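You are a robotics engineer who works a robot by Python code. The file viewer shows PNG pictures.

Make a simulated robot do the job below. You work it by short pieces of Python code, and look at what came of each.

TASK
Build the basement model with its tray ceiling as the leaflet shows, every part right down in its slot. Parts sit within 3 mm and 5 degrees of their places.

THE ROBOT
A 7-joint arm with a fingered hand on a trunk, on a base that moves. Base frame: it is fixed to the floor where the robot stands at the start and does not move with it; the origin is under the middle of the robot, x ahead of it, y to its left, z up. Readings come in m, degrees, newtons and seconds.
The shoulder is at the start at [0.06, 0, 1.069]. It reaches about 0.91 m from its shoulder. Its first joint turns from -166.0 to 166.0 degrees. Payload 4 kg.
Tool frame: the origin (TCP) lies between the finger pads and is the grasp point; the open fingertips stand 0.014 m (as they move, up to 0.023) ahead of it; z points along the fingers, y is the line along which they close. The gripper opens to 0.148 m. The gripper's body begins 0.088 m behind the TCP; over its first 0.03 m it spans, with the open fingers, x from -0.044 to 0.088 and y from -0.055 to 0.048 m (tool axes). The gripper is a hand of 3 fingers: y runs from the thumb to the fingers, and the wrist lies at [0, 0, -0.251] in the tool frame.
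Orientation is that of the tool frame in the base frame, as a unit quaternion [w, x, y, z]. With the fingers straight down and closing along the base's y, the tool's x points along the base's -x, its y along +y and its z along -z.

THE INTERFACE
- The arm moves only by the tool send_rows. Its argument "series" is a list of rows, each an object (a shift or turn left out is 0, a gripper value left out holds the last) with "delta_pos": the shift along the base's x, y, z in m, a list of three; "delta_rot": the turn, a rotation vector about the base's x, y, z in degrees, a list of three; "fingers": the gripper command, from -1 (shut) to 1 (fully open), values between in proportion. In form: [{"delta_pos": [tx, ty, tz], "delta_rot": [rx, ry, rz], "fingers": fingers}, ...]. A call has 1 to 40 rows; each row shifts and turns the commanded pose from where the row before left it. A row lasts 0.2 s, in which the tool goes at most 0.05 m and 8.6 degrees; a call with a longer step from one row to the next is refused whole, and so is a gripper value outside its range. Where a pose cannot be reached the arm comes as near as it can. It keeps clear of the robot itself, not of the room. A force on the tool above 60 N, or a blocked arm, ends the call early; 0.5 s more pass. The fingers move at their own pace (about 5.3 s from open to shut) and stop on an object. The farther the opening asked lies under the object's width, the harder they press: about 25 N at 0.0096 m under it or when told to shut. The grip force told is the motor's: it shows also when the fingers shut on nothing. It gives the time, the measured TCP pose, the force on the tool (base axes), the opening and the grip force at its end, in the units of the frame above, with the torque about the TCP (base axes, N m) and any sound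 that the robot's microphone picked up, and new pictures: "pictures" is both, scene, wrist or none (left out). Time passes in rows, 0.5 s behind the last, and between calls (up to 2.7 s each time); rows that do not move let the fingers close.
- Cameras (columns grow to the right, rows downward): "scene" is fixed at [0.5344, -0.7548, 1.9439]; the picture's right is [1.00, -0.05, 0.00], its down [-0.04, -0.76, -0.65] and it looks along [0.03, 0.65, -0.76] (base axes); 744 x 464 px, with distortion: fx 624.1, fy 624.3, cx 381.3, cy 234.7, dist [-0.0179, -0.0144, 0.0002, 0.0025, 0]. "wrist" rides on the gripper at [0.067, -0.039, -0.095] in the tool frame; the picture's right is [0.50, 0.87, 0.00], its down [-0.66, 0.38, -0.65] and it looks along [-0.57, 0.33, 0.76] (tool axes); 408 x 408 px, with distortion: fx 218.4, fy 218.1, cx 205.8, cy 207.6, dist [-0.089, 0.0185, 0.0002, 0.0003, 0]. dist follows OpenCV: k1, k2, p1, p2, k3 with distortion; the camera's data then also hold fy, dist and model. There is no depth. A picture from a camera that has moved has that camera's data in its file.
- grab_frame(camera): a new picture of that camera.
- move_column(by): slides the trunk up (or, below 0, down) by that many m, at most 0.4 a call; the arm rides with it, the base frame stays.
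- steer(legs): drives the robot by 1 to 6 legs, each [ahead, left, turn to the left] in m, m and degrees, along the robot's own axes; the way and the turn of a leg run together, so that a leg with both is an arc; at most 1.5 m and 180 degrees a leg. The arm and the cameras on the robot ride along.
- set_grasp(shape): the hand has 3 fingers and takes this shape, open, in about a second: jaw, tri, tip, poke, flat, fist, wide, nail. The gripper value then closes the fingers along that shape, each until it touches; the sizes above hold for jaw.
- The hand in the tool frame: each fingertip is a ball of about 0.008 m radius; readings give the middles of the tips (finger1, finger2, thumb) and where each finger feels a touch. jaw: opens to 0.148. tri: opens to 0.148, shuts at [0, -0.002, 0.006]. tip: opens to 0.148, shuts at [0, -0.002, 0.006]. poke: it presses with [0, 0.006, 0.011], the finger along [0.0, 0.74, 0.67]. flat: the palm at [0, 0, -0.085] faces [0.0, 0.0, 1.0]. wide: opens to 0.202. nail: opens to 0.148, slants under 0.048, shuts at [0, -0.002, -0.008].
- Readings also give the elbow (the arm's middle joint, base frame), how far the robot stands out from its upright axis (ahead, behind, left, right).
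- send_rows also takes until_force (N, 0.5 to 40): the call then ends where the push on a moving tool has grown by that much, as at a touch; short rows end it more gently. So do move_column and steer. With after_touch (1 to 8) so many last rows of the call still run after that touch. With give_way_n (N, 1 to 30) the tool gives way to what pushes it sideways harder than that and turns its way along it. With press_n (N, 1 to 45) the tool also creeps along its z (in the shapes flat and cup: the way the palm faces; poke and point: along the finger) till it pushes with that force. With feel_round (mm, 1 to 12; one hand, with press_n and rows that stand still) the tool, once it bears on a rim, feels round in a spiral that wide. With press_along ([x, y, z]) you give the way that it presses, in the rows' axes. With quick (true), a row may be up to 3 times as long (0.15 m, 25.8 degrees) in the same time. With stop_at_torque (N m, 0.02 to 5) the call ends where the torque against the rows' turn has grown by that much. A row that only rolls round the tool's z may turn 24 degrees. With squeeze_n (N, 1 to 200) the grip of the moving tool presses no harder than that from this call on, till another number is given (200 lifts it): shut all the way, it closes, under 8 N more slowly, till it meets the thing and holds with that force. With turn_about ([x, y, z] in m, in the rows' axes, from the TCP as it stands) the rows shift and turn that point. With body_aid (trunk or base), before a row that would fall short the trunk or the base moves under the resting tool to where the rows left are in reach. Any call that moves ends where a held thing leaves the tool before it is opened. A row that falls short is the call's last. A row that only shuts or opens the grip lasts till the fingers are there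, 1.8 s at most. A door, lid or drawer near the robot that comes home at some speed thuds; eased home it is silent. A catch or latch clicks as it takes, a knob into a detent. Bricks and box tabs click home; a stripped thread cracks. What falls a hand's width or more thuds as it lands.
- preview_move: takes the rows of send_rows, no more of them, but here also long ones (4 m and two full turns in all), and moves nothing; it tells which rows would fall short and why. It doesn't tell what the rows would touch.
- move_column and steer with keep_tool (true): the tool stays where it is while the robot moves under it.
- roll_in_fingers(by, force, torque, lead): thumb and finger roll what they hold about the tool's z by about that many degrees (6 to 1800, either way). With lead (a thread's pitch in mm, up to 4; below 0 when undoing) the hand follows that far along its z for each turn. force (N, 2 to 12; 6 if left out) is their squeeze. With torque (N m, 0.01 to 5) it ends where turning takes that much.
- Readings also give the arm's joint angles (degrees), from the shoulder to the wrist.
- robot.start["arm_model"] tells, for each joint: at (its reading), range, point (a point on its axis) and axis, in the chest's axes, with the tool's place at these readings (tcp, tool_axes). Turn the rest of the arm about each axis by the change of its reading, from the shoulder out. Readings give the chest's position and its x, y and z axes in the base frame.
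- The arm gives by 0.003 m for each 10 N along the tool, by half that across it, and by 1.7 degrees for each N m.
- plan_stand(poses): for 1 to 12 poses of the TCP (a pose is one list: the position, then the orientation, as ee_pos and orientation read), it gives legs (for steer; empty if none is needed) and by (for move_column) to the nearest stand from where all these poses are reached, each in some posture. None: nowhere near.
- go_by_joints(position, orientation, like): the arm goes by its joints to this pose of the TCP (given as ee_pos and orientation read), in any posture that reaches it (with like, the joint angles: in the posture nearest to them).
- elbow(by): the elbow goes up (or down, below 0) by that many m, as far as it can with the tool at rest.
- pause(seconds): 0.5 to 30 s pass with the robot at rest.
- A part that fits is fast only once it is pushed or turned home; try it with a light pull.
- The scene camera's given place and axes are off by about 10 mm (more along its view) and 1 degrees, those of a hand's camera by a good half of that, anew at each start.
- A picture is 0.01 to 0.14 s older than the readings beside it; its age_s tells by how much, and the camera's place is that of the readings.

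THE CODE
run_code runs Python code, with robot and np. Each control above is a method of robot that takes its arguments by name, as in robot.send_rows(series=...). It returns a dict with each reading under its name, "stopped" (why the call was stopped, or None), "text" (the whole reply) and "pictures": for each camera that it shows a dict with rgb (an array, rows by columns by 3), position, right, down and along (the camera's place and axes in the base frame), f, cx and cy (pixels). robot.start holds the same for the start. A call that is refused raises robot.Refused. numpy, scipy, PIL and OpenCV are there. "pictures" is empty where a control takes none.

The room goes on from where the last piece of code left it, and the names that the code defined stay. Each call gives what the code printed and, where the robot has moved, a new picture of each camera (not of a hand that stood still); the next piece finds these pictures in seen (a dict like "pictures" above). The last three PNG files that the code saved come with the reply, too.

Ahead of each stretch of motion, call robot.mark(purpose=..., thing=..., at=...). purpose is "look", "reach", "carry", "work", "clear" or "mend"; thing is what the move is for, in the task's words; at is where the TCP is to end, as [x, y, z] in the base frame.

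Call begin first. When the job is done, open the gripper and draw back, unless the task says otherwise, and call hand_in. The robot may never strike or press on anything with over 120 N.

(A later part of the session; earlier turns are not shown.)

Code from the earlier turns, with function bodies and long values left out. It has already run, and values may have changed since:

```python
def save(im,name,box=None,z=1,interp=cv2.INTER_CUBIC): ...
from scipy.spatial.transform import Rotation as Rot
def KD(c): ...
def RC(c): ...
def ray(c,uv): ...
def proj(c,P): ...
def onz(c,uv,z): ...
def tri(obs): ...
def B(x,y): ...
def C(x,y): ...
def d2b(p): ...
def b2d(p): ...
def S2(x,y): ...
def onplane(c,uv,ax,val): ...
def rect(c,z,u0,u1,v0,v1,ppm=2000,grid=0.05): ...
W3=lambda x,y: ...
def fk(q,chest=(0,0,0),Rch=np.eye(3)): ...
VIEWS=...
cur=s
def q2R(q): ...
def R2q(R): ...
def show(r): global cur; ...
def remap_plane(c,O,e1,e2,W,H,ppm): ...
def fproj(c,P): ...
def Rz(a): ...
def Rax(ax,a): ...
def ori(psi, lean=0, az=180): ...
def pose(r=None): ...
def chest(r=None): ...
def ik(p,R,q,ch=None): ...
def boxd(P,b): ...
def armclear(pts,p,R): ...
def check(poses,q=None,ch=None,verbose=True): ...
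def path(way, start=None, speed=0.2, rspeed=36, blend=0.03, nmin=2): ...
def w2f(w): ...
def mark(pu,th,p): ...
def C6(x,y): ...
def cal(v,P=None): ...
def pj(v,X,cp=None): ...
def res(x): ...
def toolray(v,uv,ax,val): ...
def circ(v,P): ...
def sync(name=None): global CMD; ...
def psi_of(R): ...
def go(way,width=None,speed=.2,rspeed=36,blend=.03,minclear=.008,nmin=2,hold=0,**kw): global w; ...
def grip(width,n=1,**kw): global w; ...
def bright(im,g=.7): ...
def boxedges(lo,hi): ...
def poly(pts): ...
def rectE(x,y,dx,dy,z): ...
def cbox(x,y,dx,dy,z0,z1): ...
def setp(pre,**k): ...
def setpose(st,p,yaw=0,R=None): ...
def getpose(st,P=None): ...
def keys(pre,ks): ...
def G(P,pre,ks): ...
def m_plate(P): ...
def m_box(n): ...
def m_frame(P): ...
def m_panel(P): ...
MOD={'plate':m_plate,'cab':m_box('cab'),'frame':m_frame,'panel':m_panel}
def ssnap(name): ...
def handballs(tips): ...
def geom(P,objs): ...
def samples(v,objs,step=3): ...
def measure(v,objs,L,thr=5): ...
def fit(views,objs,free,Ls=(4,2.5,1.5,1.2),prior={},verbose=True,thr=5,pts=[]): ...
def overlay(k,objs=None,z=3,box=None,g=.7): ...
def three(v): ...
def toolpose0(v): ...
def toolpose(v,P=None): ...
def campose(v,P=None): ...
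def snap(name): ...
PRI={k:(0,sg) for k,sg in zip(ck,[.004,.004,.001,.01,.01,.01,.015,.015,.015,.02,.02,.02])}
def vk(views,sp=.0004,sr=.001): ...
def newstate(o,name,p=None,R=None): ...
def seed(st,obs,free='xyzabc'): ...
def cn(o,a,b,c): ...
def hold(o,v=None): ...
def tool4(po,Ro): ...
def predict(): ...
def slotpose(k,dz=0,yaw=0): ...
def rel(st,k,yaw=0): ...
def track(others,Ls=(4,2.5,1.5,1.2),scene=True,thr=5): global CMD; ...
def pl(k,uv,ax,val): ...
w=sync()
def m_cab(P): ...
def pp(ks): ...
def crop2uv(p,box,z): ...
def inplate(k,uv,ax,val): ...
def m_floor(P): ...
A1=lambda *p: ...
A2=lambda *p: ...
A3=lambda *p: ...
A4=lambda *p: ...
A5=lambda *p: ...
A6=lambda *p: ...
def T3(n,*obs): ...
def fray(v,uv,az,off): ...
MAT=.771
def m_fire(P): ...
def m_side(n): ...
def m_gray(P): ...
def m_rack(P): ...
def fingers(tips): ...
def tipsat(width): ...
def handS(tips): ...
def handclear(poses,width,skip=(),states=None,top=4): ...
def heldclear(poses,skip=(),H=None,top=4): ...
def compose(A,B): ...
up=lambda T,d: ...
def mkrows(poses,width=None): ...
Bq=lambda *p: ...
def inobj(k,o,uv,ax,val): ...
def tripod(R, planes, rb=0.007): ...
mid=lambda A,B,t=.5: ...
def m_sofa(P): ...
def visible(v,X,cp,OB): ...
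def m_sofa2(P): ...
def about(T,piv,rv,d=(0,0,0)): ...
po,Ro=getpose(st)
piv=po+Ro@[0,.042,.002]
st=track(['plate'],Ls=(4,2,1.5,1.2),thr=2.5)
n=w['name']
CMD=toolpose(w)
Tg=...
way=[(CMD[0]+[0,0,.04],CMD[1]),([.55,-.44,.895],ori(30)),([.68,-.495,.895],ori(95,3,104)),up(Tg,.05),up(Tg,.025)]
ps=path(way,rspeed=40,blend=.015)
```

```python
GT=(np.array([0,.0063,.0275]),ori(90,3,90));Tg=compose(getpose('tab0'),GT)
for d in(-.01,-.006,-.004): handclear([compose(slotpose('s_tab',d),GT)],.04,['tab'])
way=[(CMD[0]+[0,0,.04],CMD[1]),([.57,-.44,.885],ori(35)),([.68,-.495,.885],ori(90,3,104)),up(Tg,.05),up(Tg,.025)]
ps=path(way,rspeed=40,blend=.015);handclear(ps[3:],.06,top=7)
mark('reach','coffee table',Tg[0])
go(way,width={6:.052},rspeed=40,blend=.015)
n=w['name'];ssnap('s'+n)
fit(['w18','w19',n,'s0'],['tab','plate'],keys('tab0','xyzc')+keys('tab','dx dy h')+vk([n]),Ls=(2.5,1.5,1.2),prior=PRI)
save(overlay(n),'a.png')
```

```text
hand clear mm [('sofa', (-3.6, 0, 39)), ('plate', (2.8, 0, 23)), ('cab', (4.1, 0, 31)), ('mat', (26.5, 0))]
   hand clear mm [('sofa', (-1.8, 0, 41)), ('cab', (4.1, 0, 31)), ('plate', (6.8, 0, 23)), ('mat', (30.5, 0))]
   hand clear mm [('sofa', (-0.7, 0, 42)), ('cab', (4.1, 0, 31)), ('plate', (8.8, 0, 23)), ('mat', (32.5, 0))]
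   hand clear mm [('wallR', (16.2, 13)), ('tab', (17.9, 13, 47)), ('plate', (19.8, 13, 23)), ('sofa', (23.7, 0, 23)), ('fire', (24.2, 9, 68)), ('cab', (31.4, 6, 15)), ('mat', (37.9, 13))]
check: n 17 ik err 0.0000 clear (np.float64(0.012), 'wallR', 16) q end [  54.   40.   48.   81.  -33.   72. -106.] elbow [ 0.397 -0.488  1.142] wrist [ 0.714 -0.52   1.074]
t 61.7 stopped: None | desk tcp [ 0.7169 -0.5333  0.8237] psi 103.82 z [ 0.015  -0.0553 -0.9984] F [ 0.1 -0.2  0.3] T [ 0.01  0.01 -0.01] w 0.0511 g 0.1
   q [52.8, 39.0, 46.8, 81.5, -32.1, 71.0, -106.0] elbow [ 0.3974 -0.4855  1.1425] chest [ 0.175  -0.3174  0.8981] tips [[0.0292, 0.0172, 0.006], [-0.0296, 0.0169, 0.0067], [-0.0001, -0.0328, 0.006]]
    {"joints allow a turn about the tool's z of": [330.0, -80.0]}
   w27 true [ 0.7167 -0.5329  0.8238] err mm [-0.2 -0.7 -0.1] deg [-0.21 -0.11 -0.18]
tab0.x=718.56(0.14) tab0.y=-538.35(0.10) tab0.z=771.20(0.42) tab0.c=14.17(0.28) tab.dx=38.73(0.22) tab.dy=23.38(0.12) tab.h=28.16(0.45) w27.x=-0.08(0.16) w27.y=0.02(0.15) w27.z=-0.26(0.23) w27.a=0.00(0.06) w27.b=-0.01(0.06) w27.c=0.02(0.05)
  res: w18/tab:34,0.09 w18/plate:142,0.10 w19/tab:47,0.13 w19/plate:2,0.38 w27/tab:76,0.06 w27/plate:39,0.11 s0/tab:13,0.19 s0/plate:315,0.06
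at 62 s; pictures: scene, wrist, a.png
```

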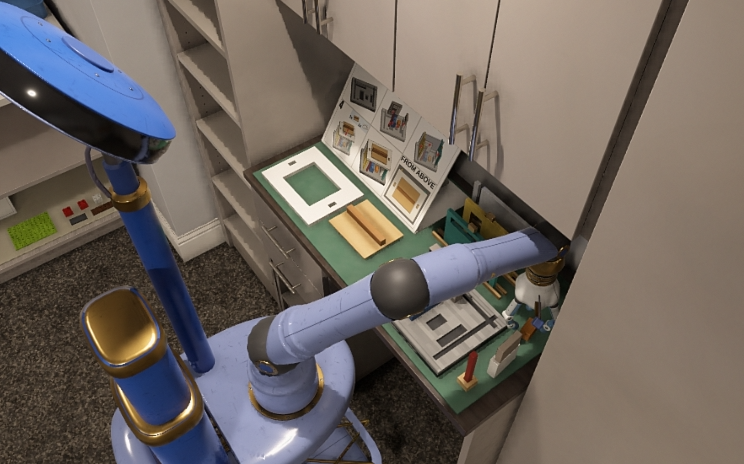

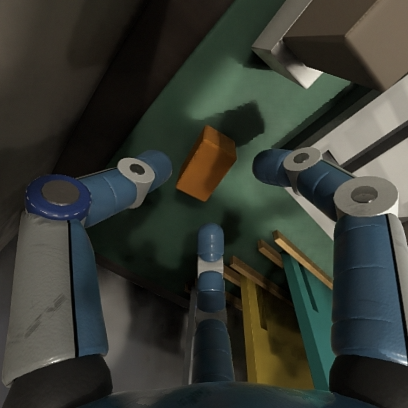

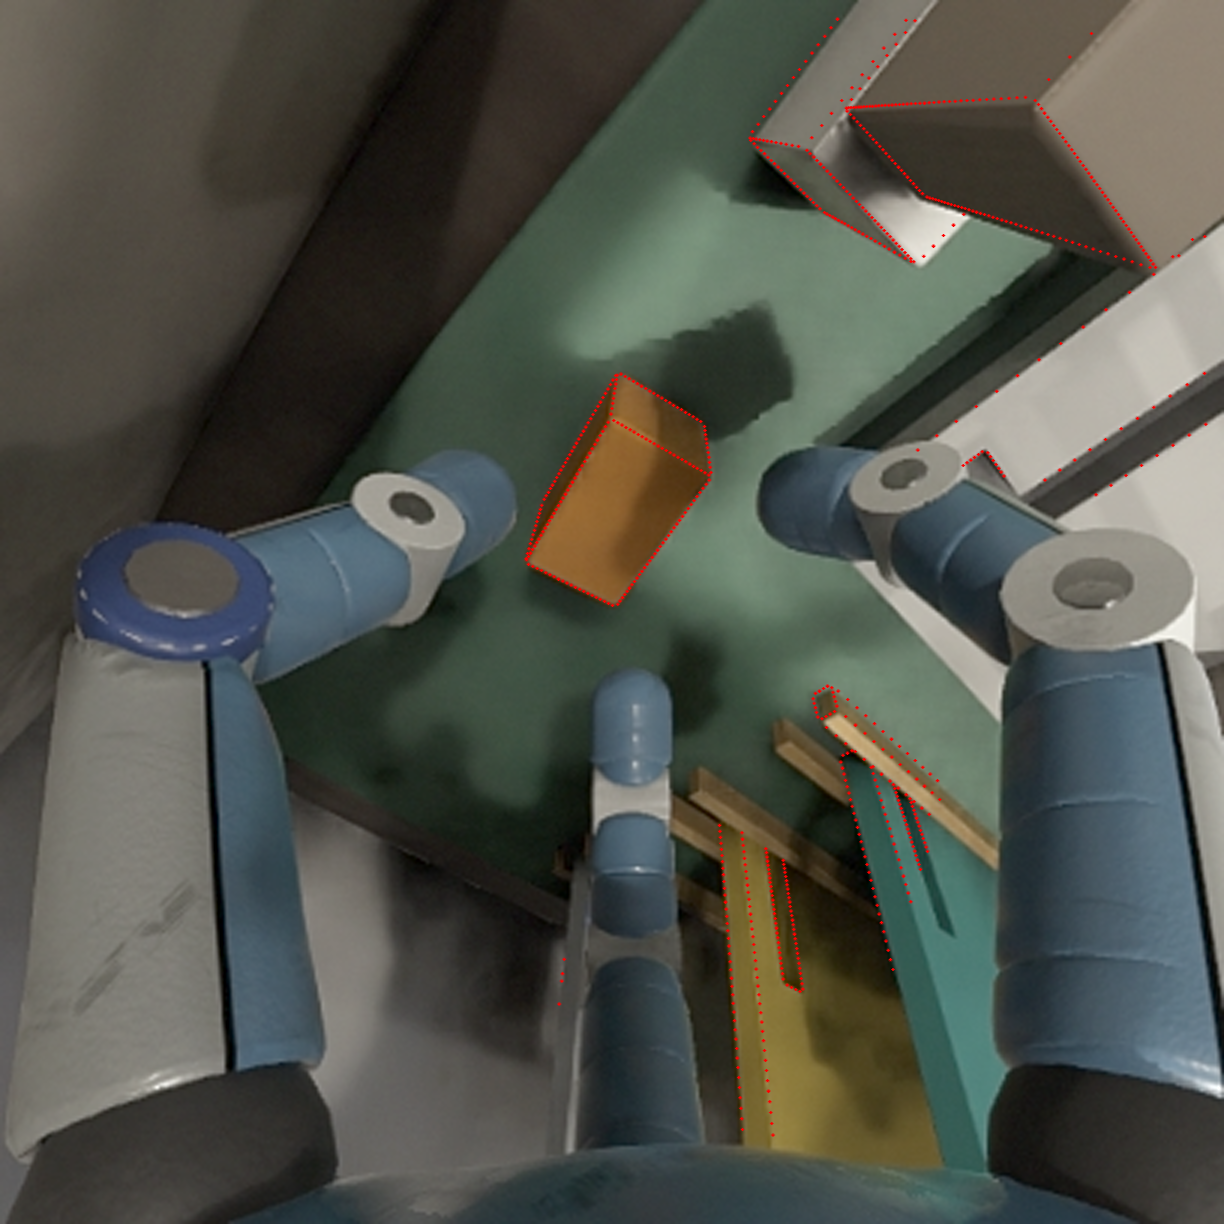

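```python
Tg=compose(getpose('tab0'),(GT[0]-[0,0,.001],GT[1]));CMD=toolpose(w)
go([Tg],speed=.06,width=.046)
newstate('tab','tab1')
grip(.028,n=2)
n=w['name'];fit([n],['tab','plate'],keys('tab1','xyzabc')+vk([n]),Ls=(8,6,4,2,1.2),prior=PRI)
save(overlay(n,None,7,(140,110,300,260),.6),'a.png')
```

```text
check: n 4 ik err 0.0000 clear (np.float64(0.012), 'wallR', 3) q end [  53.   41.   46.   84.  -33.   68. -105.] elbow [ 0.402 -0.49   1.137] wrist [ 0.714 -0.52   1.048]
t 63.0 stopped: None | desk tcp [ 0.7175 -0.5322  0.7986] psi 104.33 z [ 0.0153 -0.0552 -0.9984] F [ 0.6  0.2 -0.3] T [0.01 0.01 0.02] w 0.0455 g 0.1
   q [52.3, 40.6, 45.7, 83.5, -33.3, 67.6, -105.2] elbow [ 0.4021 -0.4892  1.1374] chest [ 0.175  -0.3174  0.8981] tips [[0.0271, 0.0154, 0.0065], [-0.0274, 0.015, 0.0064], [0.0, -0.0315, 0.0055]]
    {"joints allow a turn about the tool's z of": [340.0, -80.0]}
   w28 true [ 0.7178 -0.5327  0.7981] err mm [ 0.8 -0.5  0.4] deg [-0.16 -0.11  0.15]
t 64.7 stopped: None | desk tcp [ 0.7171 -0.5326  0.7987] psi 104.33 z [ 0.0153 -0.0552 -0.9984] F [-0.1 -0.3  0.1] T [0.01 0.   0.  ] w 0.0312 g 9.8
   q [52.4, 40.5, 45.7, 83.6, -33.3, 67.6, -105.3] elbow [ 0.4021 -0.4892  1.1374] chest [ 0.175  -0.3174  0.8981] tips [[0.0076, 0.0112, 0.0005], [-0.0073, 0.0104, 0.0009], [0.0004, -0.0236, 0.0054]]
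    {'mean force': [0.04, -0.21, 0.04], 'touch': [[0.0075, 0.005, 0.0028], [-0.0076, 0.0053, 0.0016], [-0.0001, -0.0192, 0.0048]], "joints allow a turn about the tool's z of": [340.0, -80.0]}
   w29 true [ 0.7173 -0.5332  0.7983]
tab1.x=718.78(0.21) tab1.y=-539.91(0.35) tab1.z=772.92(0.41) tab1.a=2.28(0.44) tab1.b=-2.85(0.35) tab1.c=15.16(0.57) w29.x=0.35(0.10) w29.y=-0.08(0.24) w29.z=-0.09(0.27) w29.a=0.00(0.06) w29.b=-0.00(0.06) w29.c=0.02(0.05)
  res: w29/tab:61,0.09 w29/plate:64,0.07
at 65 s; pictures: scene, wrist, a.png
```

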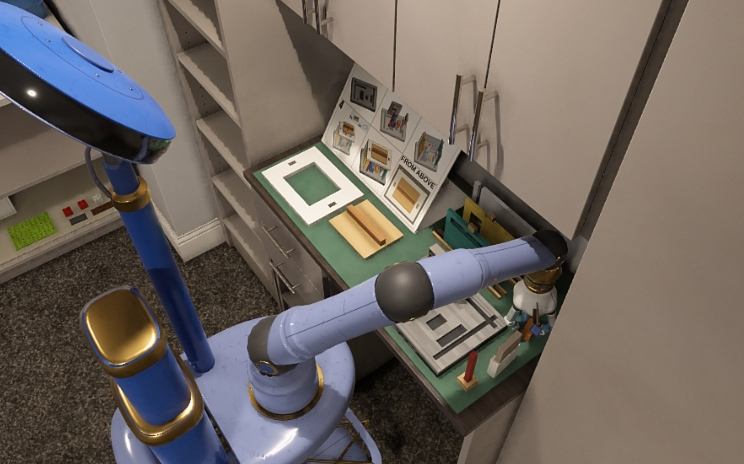

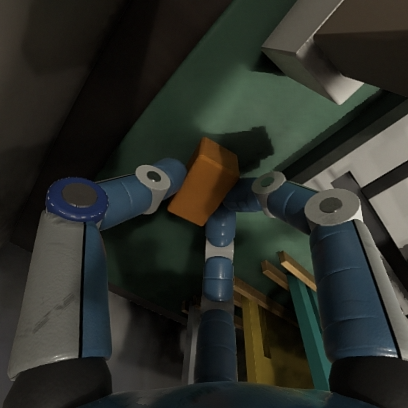

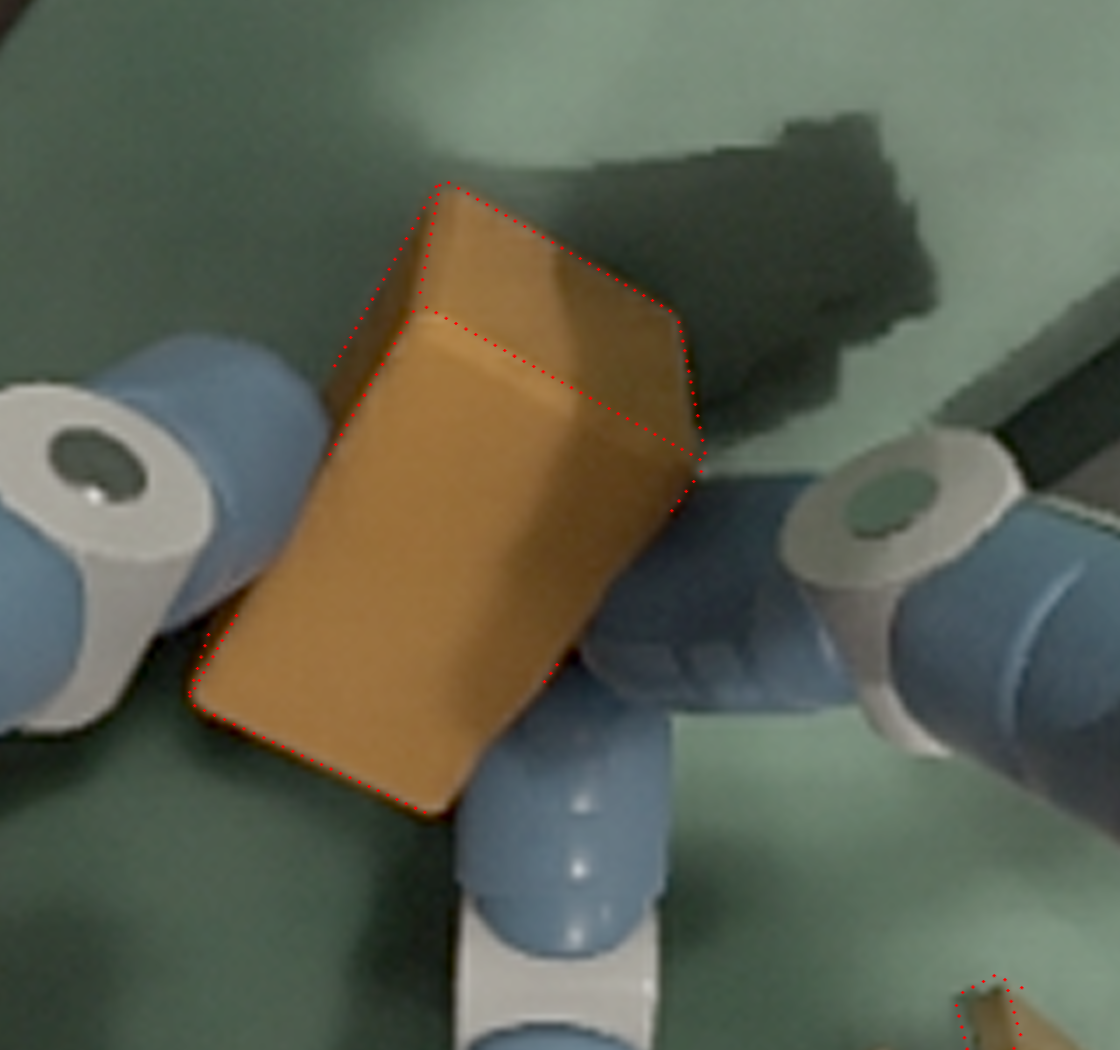

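```python
CAMO={}
def setcam(o,v=None):
    v=v or w;p,R=getpose(v['st'][o]);CAMO[o]=(campose(v)[0]-p)@R
def rbox(lo,hi,rho,cam):
    lo=np.array(lo)+rho;hi=np.array(hi)-rho;c=(lo+hi)/2;E=[]
    for p,q in boxedges(lo,hi):
        a=(q-p)/np.linalg.norm(q-p);m=(p+q)/2;sg=np.sign(np.round(m-c,7));n=np.cross(a,m-cam);n/=np.linalg.norm(n)
        for nn in(n,-n):
            if (nn*sg>=-1e-9).all(): E.append((p+rho*nn,q+rho*nn))
    return E,(lo-.6*rho,hi+.6*rho)
def m_tab(P):
    E,b=rbox(*cbox(0,0,*G(P,'tab','dx dy'),0,P['tab.h']),P['tab.rho'],CAMO['tab']);return E,[b]
MOD['tab']=m_tab;setp('tab',dx=.04,dy=.024,h=.029,rho=.002)
setcam('tab',VIEWS['w28']);setp('tab0',z=MAT);fit(['w27','w28'],['tab','plate'],keys('tab0','xyc')+['tab.h','tab.rho']+vk(['w27','w28']),Ls=(2,1.5,1.2),prior=PRI)
setcam('tab');fit([n],['tab'],keys('tab1','xyzabc'),Ls=(2,1.5,1.2),prior=PRI,thr=3)
hold('tab');CMD=toolpose(w)
T=tool4(*slotpose('s_tab',.005));Tf=tool4(*slotpose('s_tab',-.008))
def handclear2(poses,tips,**k):
    global tipsat
    o=tipsat;tipsat=lambda w_:tips
    try: handclear(poses,0,**k)
    finally: tipsat=o
handclear2([Tf],cur['fingertips'],skip=['tab'])
way=[up(CMD,.03),tool4([.68,-.485,.83],Rz(8)),tool4([.564,-.47,.825],Rz(.4)),tool4([.564,-.418,.815],Rz(.4)),T]
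ps=path(way,speed=.16,blend=.015);check(ps);handclear2(ps,cur['fingertips'],skip=['tab']);heldclear(ps)
```

```text
tab0.x=718.82(0.22) tab0.y=-538.34(0.17) tab0.c=14.18(0.29) tab.h=28.94(0.52) tab.rho=2.09(0.48) w27.x=0.04(0.14) w27.y=-0.21(0.18) w27.z=0.01(0.25) w27.a=0.00(0.06) w27.b=-0.01(0.05) w27.c=0.02(0.05) w28.x=0.18(0.16) w28.y=-0.17(0.20) w28.z=-0.01(0.25) w28.a=0.00(0.06) w28.b=-0.00(0.05) w28.c=-0.01(0.05)
  res: w27/tab:57,0.07 w27/plate:39,0.07 w28/tab:66,0.05 w28/plate:17,0.05
tab1.x=718.80(0.26) tab1.y=-539.52(0.30) tab1.z=772.40(0.42) tab1.a=2.23(1.25) tab1.b=-1.90(1.36) tab1.c=15.56(0.91)
  res: w29/tab:36,0.08
   in hand [ 0.5052 -4.8891 26.0986] [ 1.19 -2.33  4.89]
   hand clear mm [('sofa', (1.6, 0, 38)), ('plate', (6.2, 0, 71)), ('cab', (11.1, 0, 31)), ('mat', (29.9, 0))]
check: n 11 ik err 0.0000 clear (np.float64(0.011), 'wallR', 0) q end [ 63.   7.  55. 121. -13.  57. -90.] elbow [ 0.291 -0.36   1.23 ] wrist [ 0.576 -0.383  1.075]
   hand clear mm [('sofa', (9.3, 10, 23)), ('cab', (11.1, 10, 31)), ('wallR', (15.2, 0)), ('plate', (18.7, 0, 20))]
   held clear mm [('plate', (6.5, 10)), ('sofa', (21.5, 10)), ('fire', (38.3, 2)), ('cab', (43.6, 10))]
at 65 s; pictures: none, as the robot has not moved
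```

```python
def sp(k,dz,yaw=0,rv=(0,0,0),d=(0,0)):
    p,R=slotpose(k,dz,yaw);return p+[d[0],d[1],0],Rot.from_rotvec(np.radians(rv)).as_matrix()@R
way[-1]=tool4(*sp('s_tab',.005,0,(2,0,0),(0,-.001)))
mark('carry','coffee table',Tf[0])
go(way,speed=.16,blend=.015)
st=track(['plate'],thr=3,scene=False);rel(st,'s_tab')
save(overlay(w['name']),'a.png');save(overlay(w['name'],None,7,(140,110,300,260),.6),'b.png')
```

```text
check: n 11 ik err 0.0000 clear (np.float64(0.011), 'wallR', 0) q end [ 64.   8.  55. 120. -11.  58. -93.] elbow [ 0.291 -0.363  1.229] wrist [ 0.576 -0.394  1.076]
t 67.4 stopped: None | desk tcp [ 0.5644 -0.4055  0.8241] psi 89.24 z [-0.0412 -0.046  -0.9981] F [-0.9  0.4 -0.5] T [-0.03  0.01 -0.02] w 0.0286 g 2.9
   q [63.3, 7.5, 53.6, 120.6, -10.8, 57.2, -92.7] elbow [ 0.2909 -0.3625  1.2285] chest [ 0.175  -0.3174  0.898 ] tips [[0.0145, 0.0122, 0.0033], [-0.012, 0.0107, 0.0042], [-0.0001, -0.0251, 0.0061]]
    {'touch': [[0.0139, 0.0045, 0.0038], [-0.0125, 0.0052, 0.004], [0.0006, -0.0187, 0.006]], "joints allow a turn about the tool's z of": [270.0, -130.0]}
   w30 true [ 0.5651 -0.4056  0.8243] err mm [-0.5  0.4 -1.3] deg [ 0.21 -0.11 -0.12]
tab_w30.x=563.61(0.35) tab_w30.y=-412.78(0.26) tab_w30.z=796.09(0.43) tab_w30.a=0.24(0.87) tab_w30.b=1.94(2.28) tab_w30.c=-1.61(0.84) w30.x=0.45(0.05) w30.y=-0.47(0.05) w30.z=-0.55(0.07) w30.a=-0.03(0.04) w30.b=0.02(0.04) w30.c=0.03(0.03)
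  res: w30/tab:42,0.08 w30/plate:321,0.10
   in hand [ 0.7781 -5.4015 27.9654] [-0.83 -0.33  2.93]
   tab_w30 vs slot: mm [-0.33 -1.54  1.34] deg [ 0.21  1.94 -2.03]
at 67 s; pictures: scene, wrist, a.png, b.png
```

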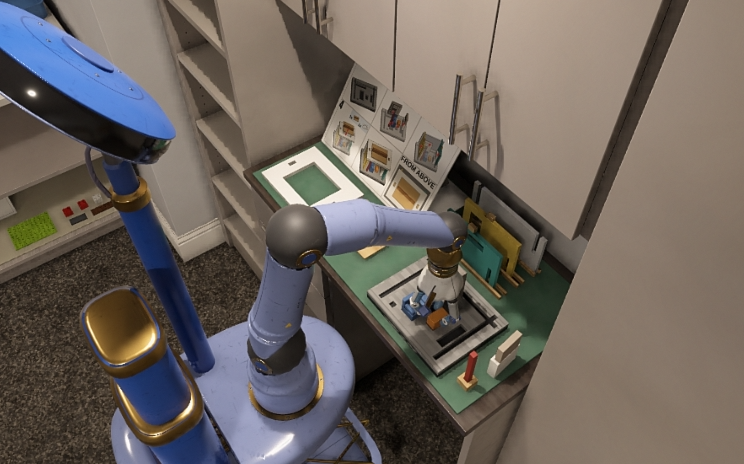

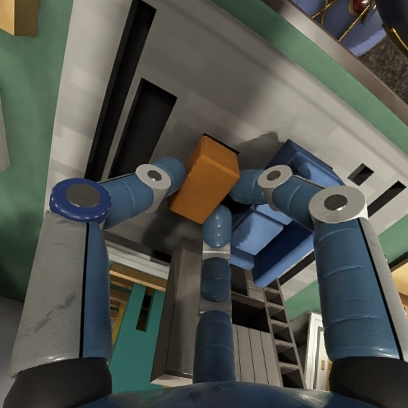

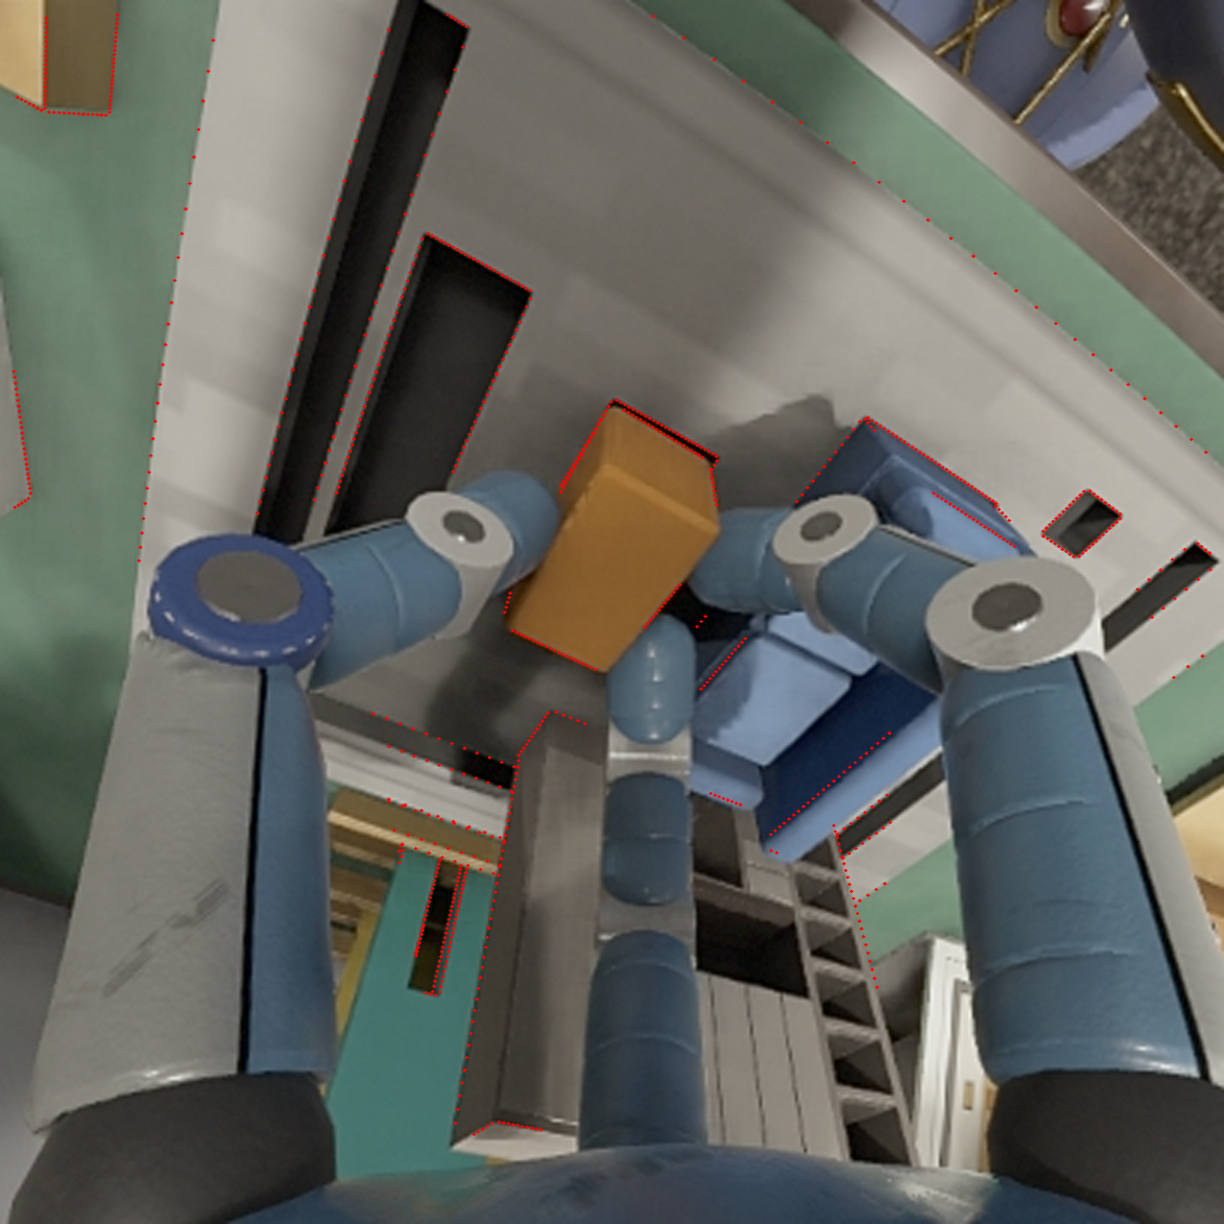

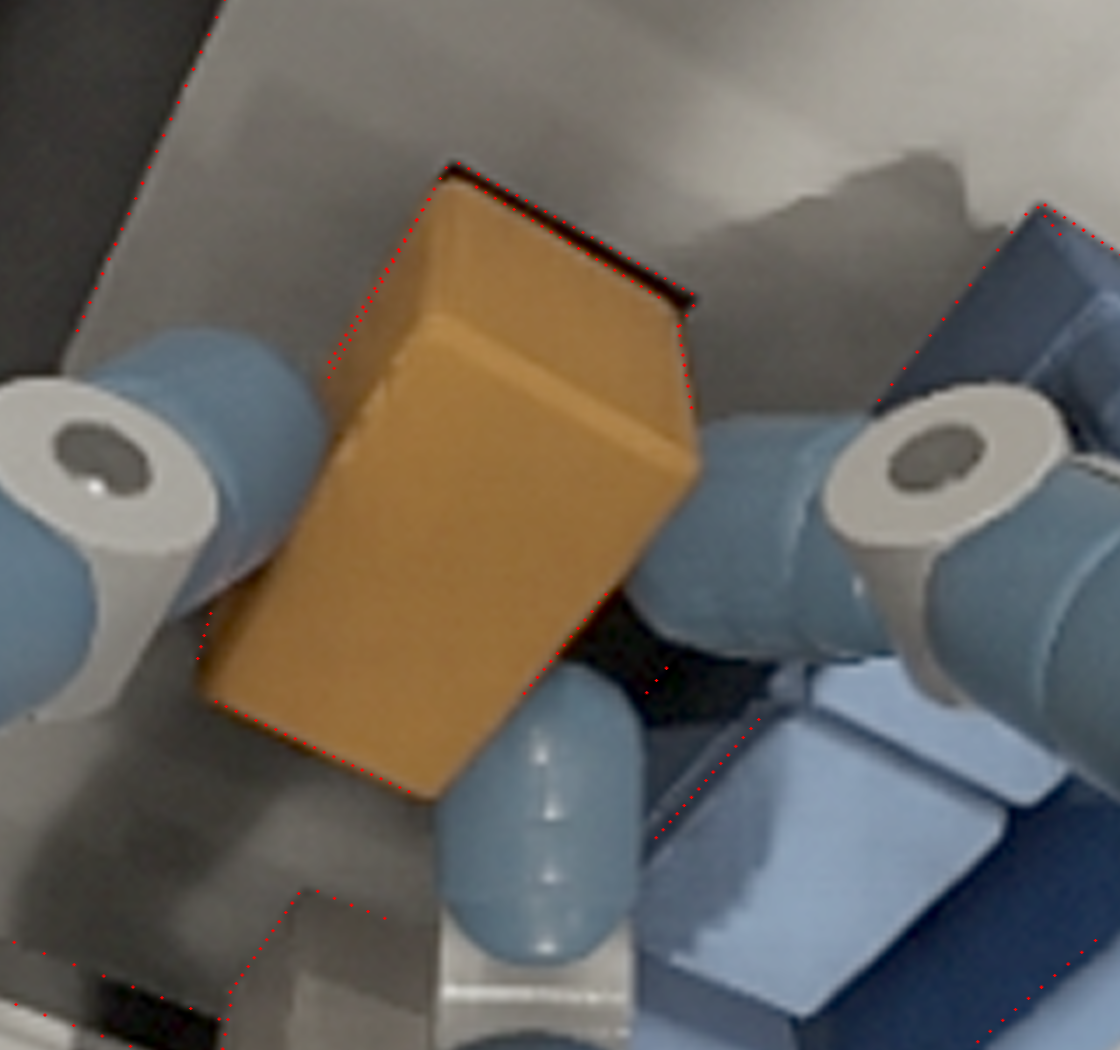

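```python
def rbox(lo,hi,rho,cam):
    lo=np.array(lo)+rho;hi=np.array(hi)-rho;c=(lo+hi)/2;E=[]
    for p,q in boxedges(lo,hi):
        a=(q-p)/np.linalg.norm(q-p);m=(p+q)/2;sg=np.sign(np.round(m-c,7));n=np.cross(a,m-cam);n/=np.linalg.norm(n)
        for nn in(n,-n):
            if (nn*sg>=-1e-9).all(): E.append((p+rho*nn,q+rho*nn))
    return E,(lo,hi)
n=w['name'];setcam('tab');ssnap('s'+n)
fit([n],['tab'],keys(st,'xyzabc'),Ls=(1.5,1.2,1),prior=PRI,thr=3);rel(st,'s_tab')
fit([n,'s'+n],['tab'],keys(st,'xyzabc'),Ls=(1.5,1.2,1),prior=PRI,thr=3);rel(st,'s_tab')
save(overlay(n,['tab'],9,(160,125,250,230),.6),'b.png');save(overlay('s'+n,None,14,(405,290,470,350)),'a.png')
```

```text
tab_w30.x=563.58(0.35) tab_w30.y=-412.79(0.25) tab_w30.z=796.03(0.42) tab_w30.a=0.16(0.84) tab_w30.b=2.26(2.37) tab_w30.c=-1.66(0.83)
  res: w30/tab:42,0.07
   tab_w30 vs slot: mm [-0.37 -1.56  1.29] deg [ 0.12  2.27 -2.08]
tab_w30.x=563.58(0.35) tab_w30.y=-412.79(0.25) tab_w30.z=796.03(0.42) tab_w30.a=0.17(0.84) tab_w30.b=2.32(2.34) tab_w30.c=-1.64(0.83)
  res: w30/tab:42,0.07 sw30/tab:5,0.22
   tab_w30 vs slot: mm [-0.37 -1.55  1.28] deg [ 0.12  2.32 -2.06]
at 67 s; pictures: b.png, a.png
```

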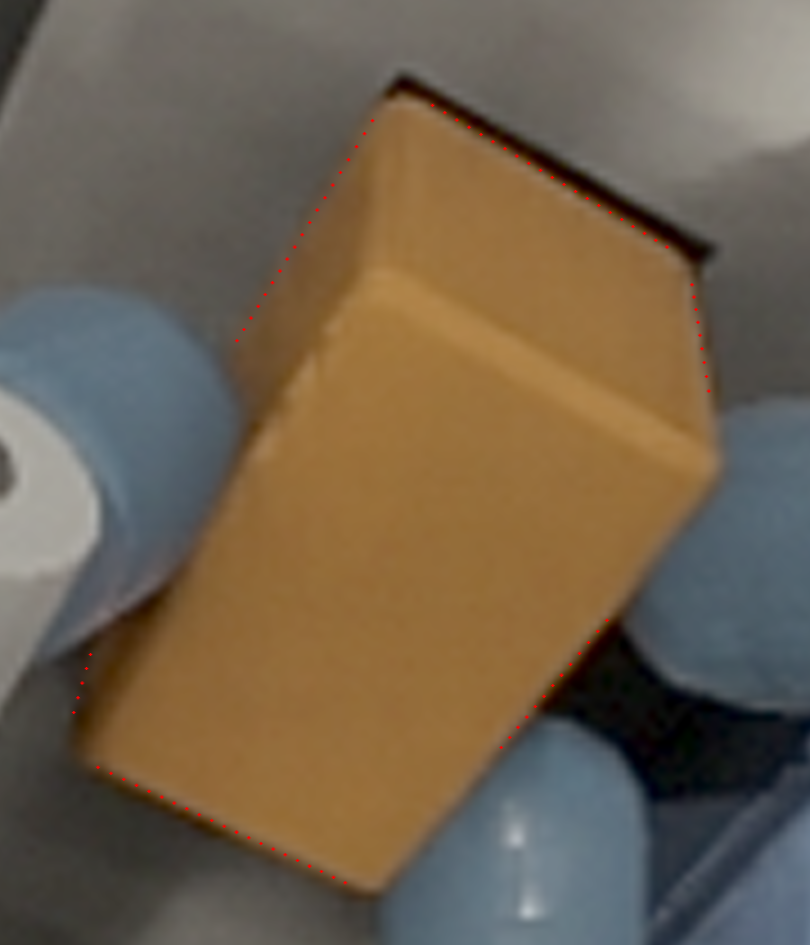

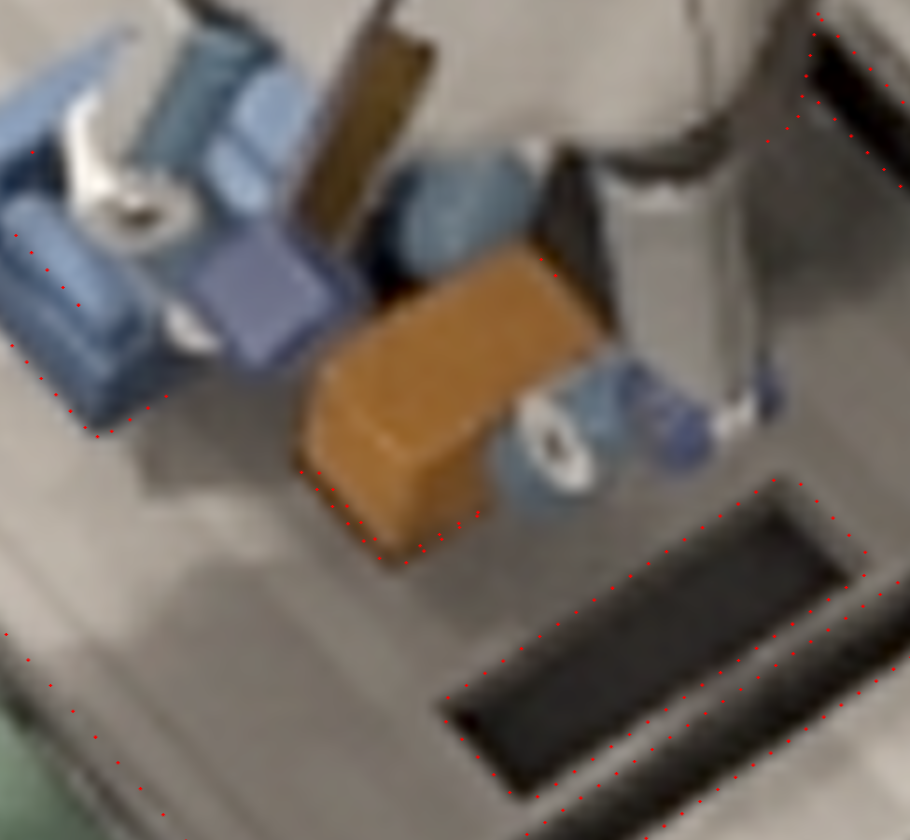

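```python
hold('tab');CMD=toolpose(w);po,Ro=getpose(st)
way=[about(CMD,po,[0,-2,1.1],[.0002,.0012,0]),about(CMD,po,[0,-2,1.1],[.0002,.0012,-.003]),about(CMD,po,[0,-1,1.1],[.0002,.0012,-.0095])]
go(way,speed=.01,rspeed=5,blend=.0004,until_force=2.5)
st=track(['plate'],Ls=(6,4,2,1.5,1.2),thr=3,scene=False);rel(st,'s_tab')
save(overlay(w['name'],None,7,(140,110,300,260),.6),'b.png')
```

```text
in hand [ 0.8103 -5.4102 28.0269] [-0.86  0.05  2.85]
check: n 9 ik err 0.0000 clear (np.float64(0.103), 'cupboard', 0) q end [ 63.   8.  54. 122. -11.  54. -93.] elbow [ 0.291 -0.363  1.229] wrist [ 0.571 -0.393  1.065]
t 69.1 stopped: stopped in row 6: the force on the tool changed by as much as was asked; the commanded pose now lies on the row's line, as far along as the tool got | desk tcp [ 0.5648 -0.4031  0.8237] psi 90.15 z [-0.0097 -0.0472 -0.9988] F [-0.   0.7 -0.4] T [ 0.01  0.   -0.01] w 0.0286 g 8.2
   q [64.4, 5.2, 53.8, 122.2, -8.5, 54.9, -95.6] elbow [ 0.2851 -0.3508  1.2302] chest [ 0.175  -0.3174  0.8979] tips [[0.0096, 0.0105, 0.0011], [-0.0081, 0.0118, 0.0026], [0.0002, -0.024, 0.0061]]
    {'touch': [[0.0098, 0.0067, 0.004], [-0.0077, 0.0062, 0.0027], [-0.0002, -0.018, 0.0056]], "joints allow a turn about the tool's z of": [270.0, -130.0], 'stopped in row 6': "the force on the tool changed by as much as was asked; the commanded pose now lies on the row's line, as far along as the tool got"}
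   w31 true [ 0.565  -0.4032  0.824 ] err mm [-0.2  1.7  9.8] deg [ 0.02 -0.79 -0.21]
tab_w31.x=563.68(0.32) tab_w31.y=-409.13(0.23) tab_w31.z=797.86(0.43) tab_w31.a=2.19(1.47) tab_w31.b=0.17(2.19) tab_w31.c=0.70(0.85) w31.x=-0.16(0.05) w31.y=-0.76(0.05) w31.z=0.20(0.06) w31.a=-0.01(0.04) w31.b=0.01(0.04) w31.c=-0.05(0.03)
  res: w31/tab:39,0.05 w31/plate:332,0.10
   in hand [ 0.961  -3.9538 26.573 ] [ 0.66 -0.31  4.9 ]
   tab_w31 vs slot: mm [-0.27  2.11  3.11] deg [2.19 0.17 0.28]
at 69 s; pictures: scene, wrist, b.png
```

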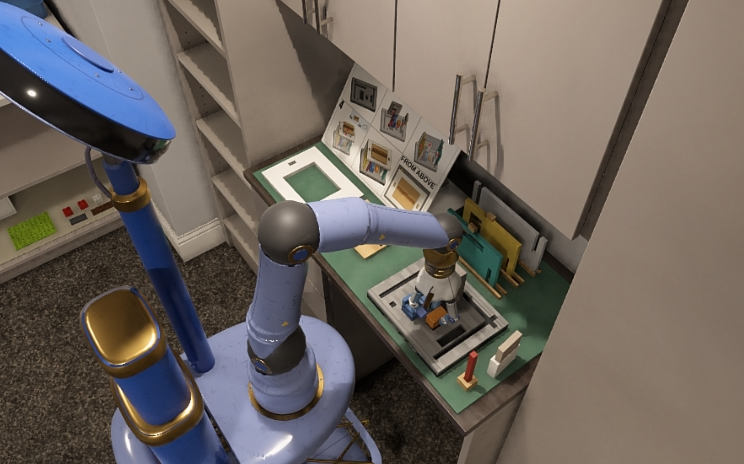

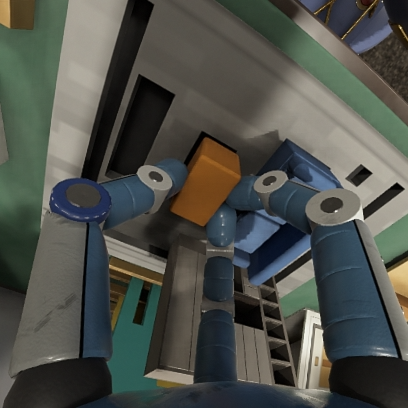

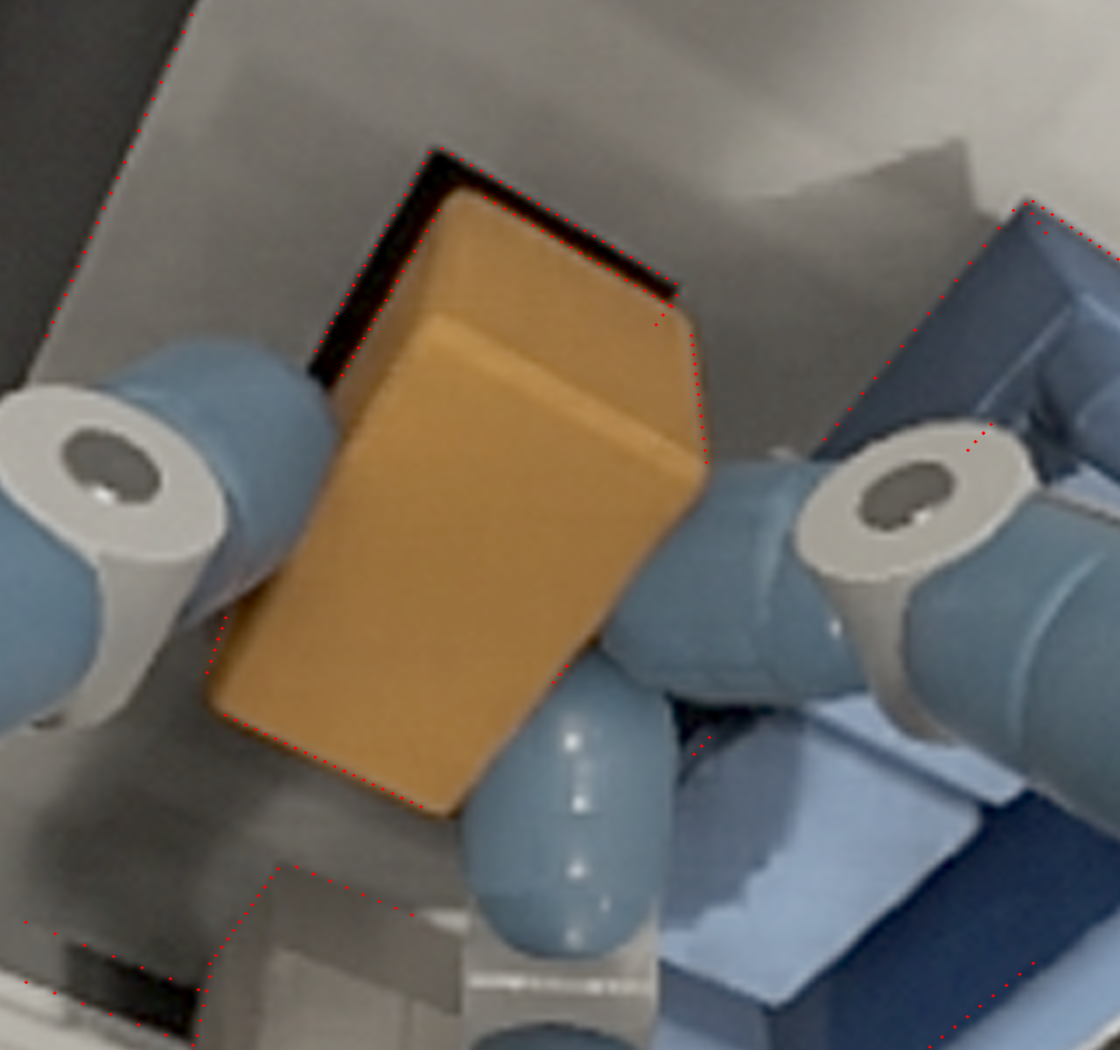

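```python
go([(CMD[0]+[.0002,-.0015,-.001],CMD[1])],speed=.01,width=.022,squeeze_n=6,hold=3)
st=track(['plate'],Ls=(4,2,1.5,1.2),thr=3,scene=False);rel(st,'s_tab')
save(overlay(w['name'],None,7,(140,110,300,260),.6),'b.png')
```

```text
check: n 5 ik err 0.0000 clear (np.float64(0.107), 'cupboard', 0) q end [ 64.   6.  54. 122.  -9.  55. -96.] elbow [ 0.285 -0.353  1.231] wrist [ 0.567 -0.394  1.074]
t 70.3 stopped: None | desk tcp [ 0.5655 -0.4042  0.823 ] psi 90.15 z [-0.0097 -0.0472 -0.9988] F [-0.  -0.9  0. ] T [ 0.02 -0.01 -0.01] w 0.0269 g 6.1
   q [64.4, 5.5, 53.6, 122.3, -8.8, 54.7, -95.5] elbow [ 0.2849 -0.3523  1.2302] chest [ 0.175  -0.3174  0.898 ] tips [[0.0097, 0.0111, 0.0032], [-0.009, 0.0103, 0.0029], [0.0003, -0.0248, 0.007]]
    {'mean force': [-0.23, 0.05, -0.22], 'touch': [[0.0093, 0.0067, 0.0038], [-0.0085, 0.0048, 0.0039], [-0.0004, -0.0184, 0.0058]], "joints allow a turn about the tool's z of": [270.0, -130.0]}
   w32 true [ 0.5651 -0.4047  0.8234] err mm [0.1 0.7 0.2] deg [ 0.02 -0.01 -0.03]
tab_w32.x=564.05(0.26) tab_w32.y=-410.96(0.21) tab_w32.z=795.51(0.45) tab_w32.a=2.68(1.14) tab_w32.b=-1.14(1.75) tab_w32.c=0.02(0.86) w32.x=-0.35(0.05) w32.y=-0.78(0.05) w32.z=-0.76(0.07) w32.a=-0.04(0.04) w32.b=0.01(0.04) w32.c=0.02(0.03)
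  res: w32/tab:40,0.04 w32/plate:319,0.10
   in hand [ 0.5112 -4.1639 27.3447] [-0.01 -1.63  5.4 ]
   tab_w32 vs slot: mm [0.1  0.28 0.76] deg [ 2.68 -1.13 -0.43]
at 70 s; pictures: scene, wrist, b.png
```

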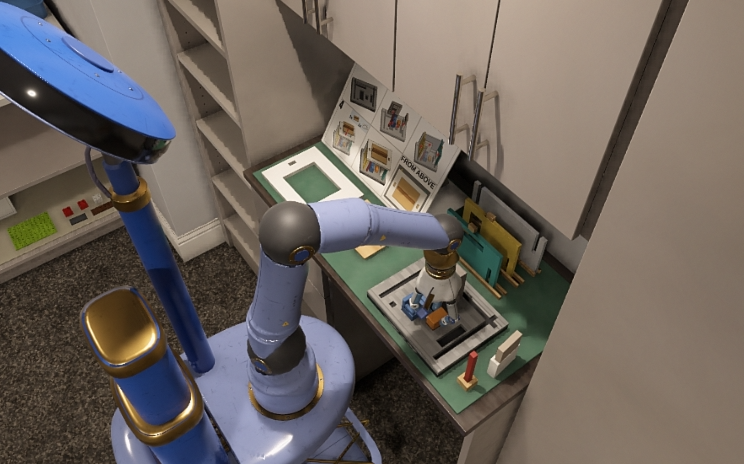

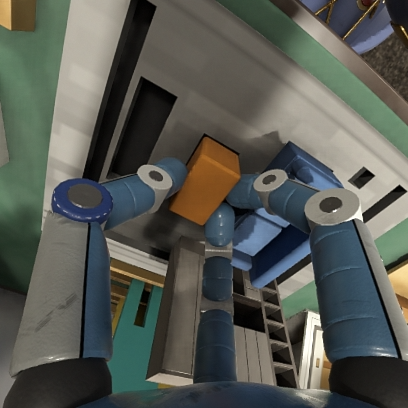

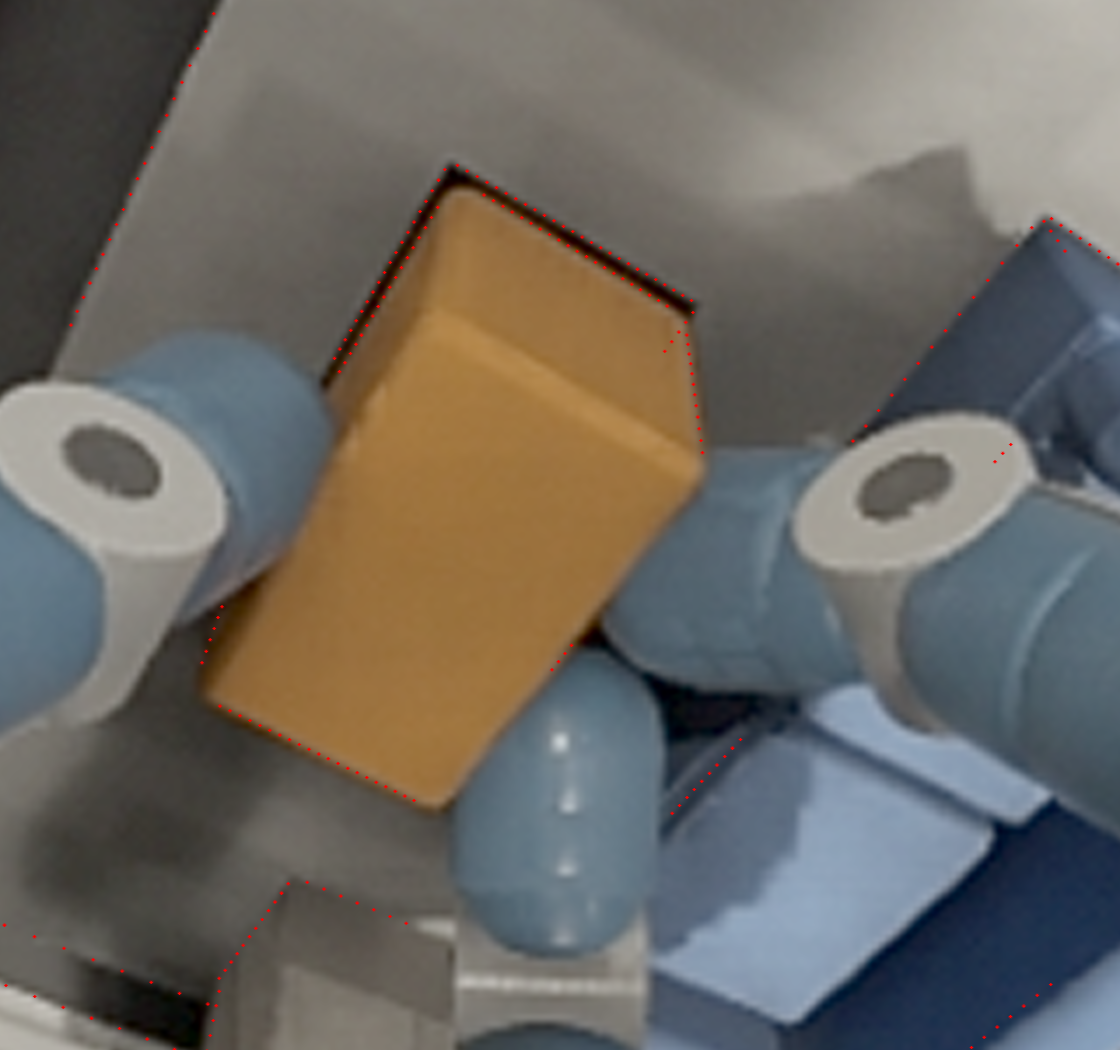

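```python
go([(CMD[0]+[-.0001,-.0003,-.001],CMD[1]),(CMD[0]+[-.0001,-.0002,-.0095],CMD[1])],speed=.01,blend=.0003,until_force=3)
st=track(['plate'],Ls=(4,2,1.5,1.2),thr=3,scene=False);rel(st,'s_tab')
save(overlay(w['name'],None,7,(140,110,300,260),.6),'b.png')
```

```text
check: n 7 ik err 0.0000 clear (np.float64(0.108), 'handleR', 0) q end [ 64.   7.  53. 123. -10.  53. -94.] elbow [ 0.289 -0.36   1.23 ] wrist [ 0.567 -0.394  1.064]
t 72.3 stopped: stopped in row 7: the force on the tool changed by as much as was asked; the commanded pose now lies on the row's line, as far along as the tool got | desk tcp [ 0.5637 -0.4065  0.8162] psi 90.15 z [-0.0097 -0.0472 -0.9988] F [0.1 0.1 0.4] T [ 0.02 -0.02 -0.02] w 0.027 g 6.1
   q [63.9, 6.5, 53.3, 123.0, -9.8, 53.5, -94.7] elbow [ 0.2882 -0.3584  1.2278] chest [ 0.175  -0.3174  0.8979] tips [[0.0108, 0.0106, 0.0038], [-0.009, 0.0103, 0.0029], [0.0003, -0.0248, 0.007]]
    {'touch': [[0.0109, 0.0052, 0.0027], [-0.009, 0.0058, 0.0033], [-0.0005, -0.0182, 0.0063]], "joints allow a turn about the tool's z of": [270.0, -130.0], 'stopped in row 7': "the force on the tool changed by as much as was asked; the commanded pose now lies on the row's line, as far along as the tool got"}
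   w33 true [ 0.5639 -0.4056  0.816 ] err mm [-0.8  0.1  2.9] deg [0.05 0.02 0.01]
tab_w33.x=562.47(1.21) tab_w33.y=-412.46(0.86) tab_w33.z=789.12(1.09) tab_w33.a=1.73(1.68) tab_w33.b=0.70(2.55) tab_w33.c=-0.20(1.54) w33.x=0.52(0.04) w33.y=-0.58(0.05) w33.z=-0.64(0.06) w33.a=-0.00(0.04) w33.b=-0.01(0.04) w33.c=-0.02(0.03)
  res: w33/tab:21,0.04 w33/plate:298,0.12
   in hand [ 1.6967 -5.0228 26.5631] [-0.22  0.21  4.41]
   tab_w33 vs slot: mm [-1.48 -1.23 -5.63] deg [ 1.73  0.71 -0.61]
at 72 s; pictures: scene, wrist, b.png
```

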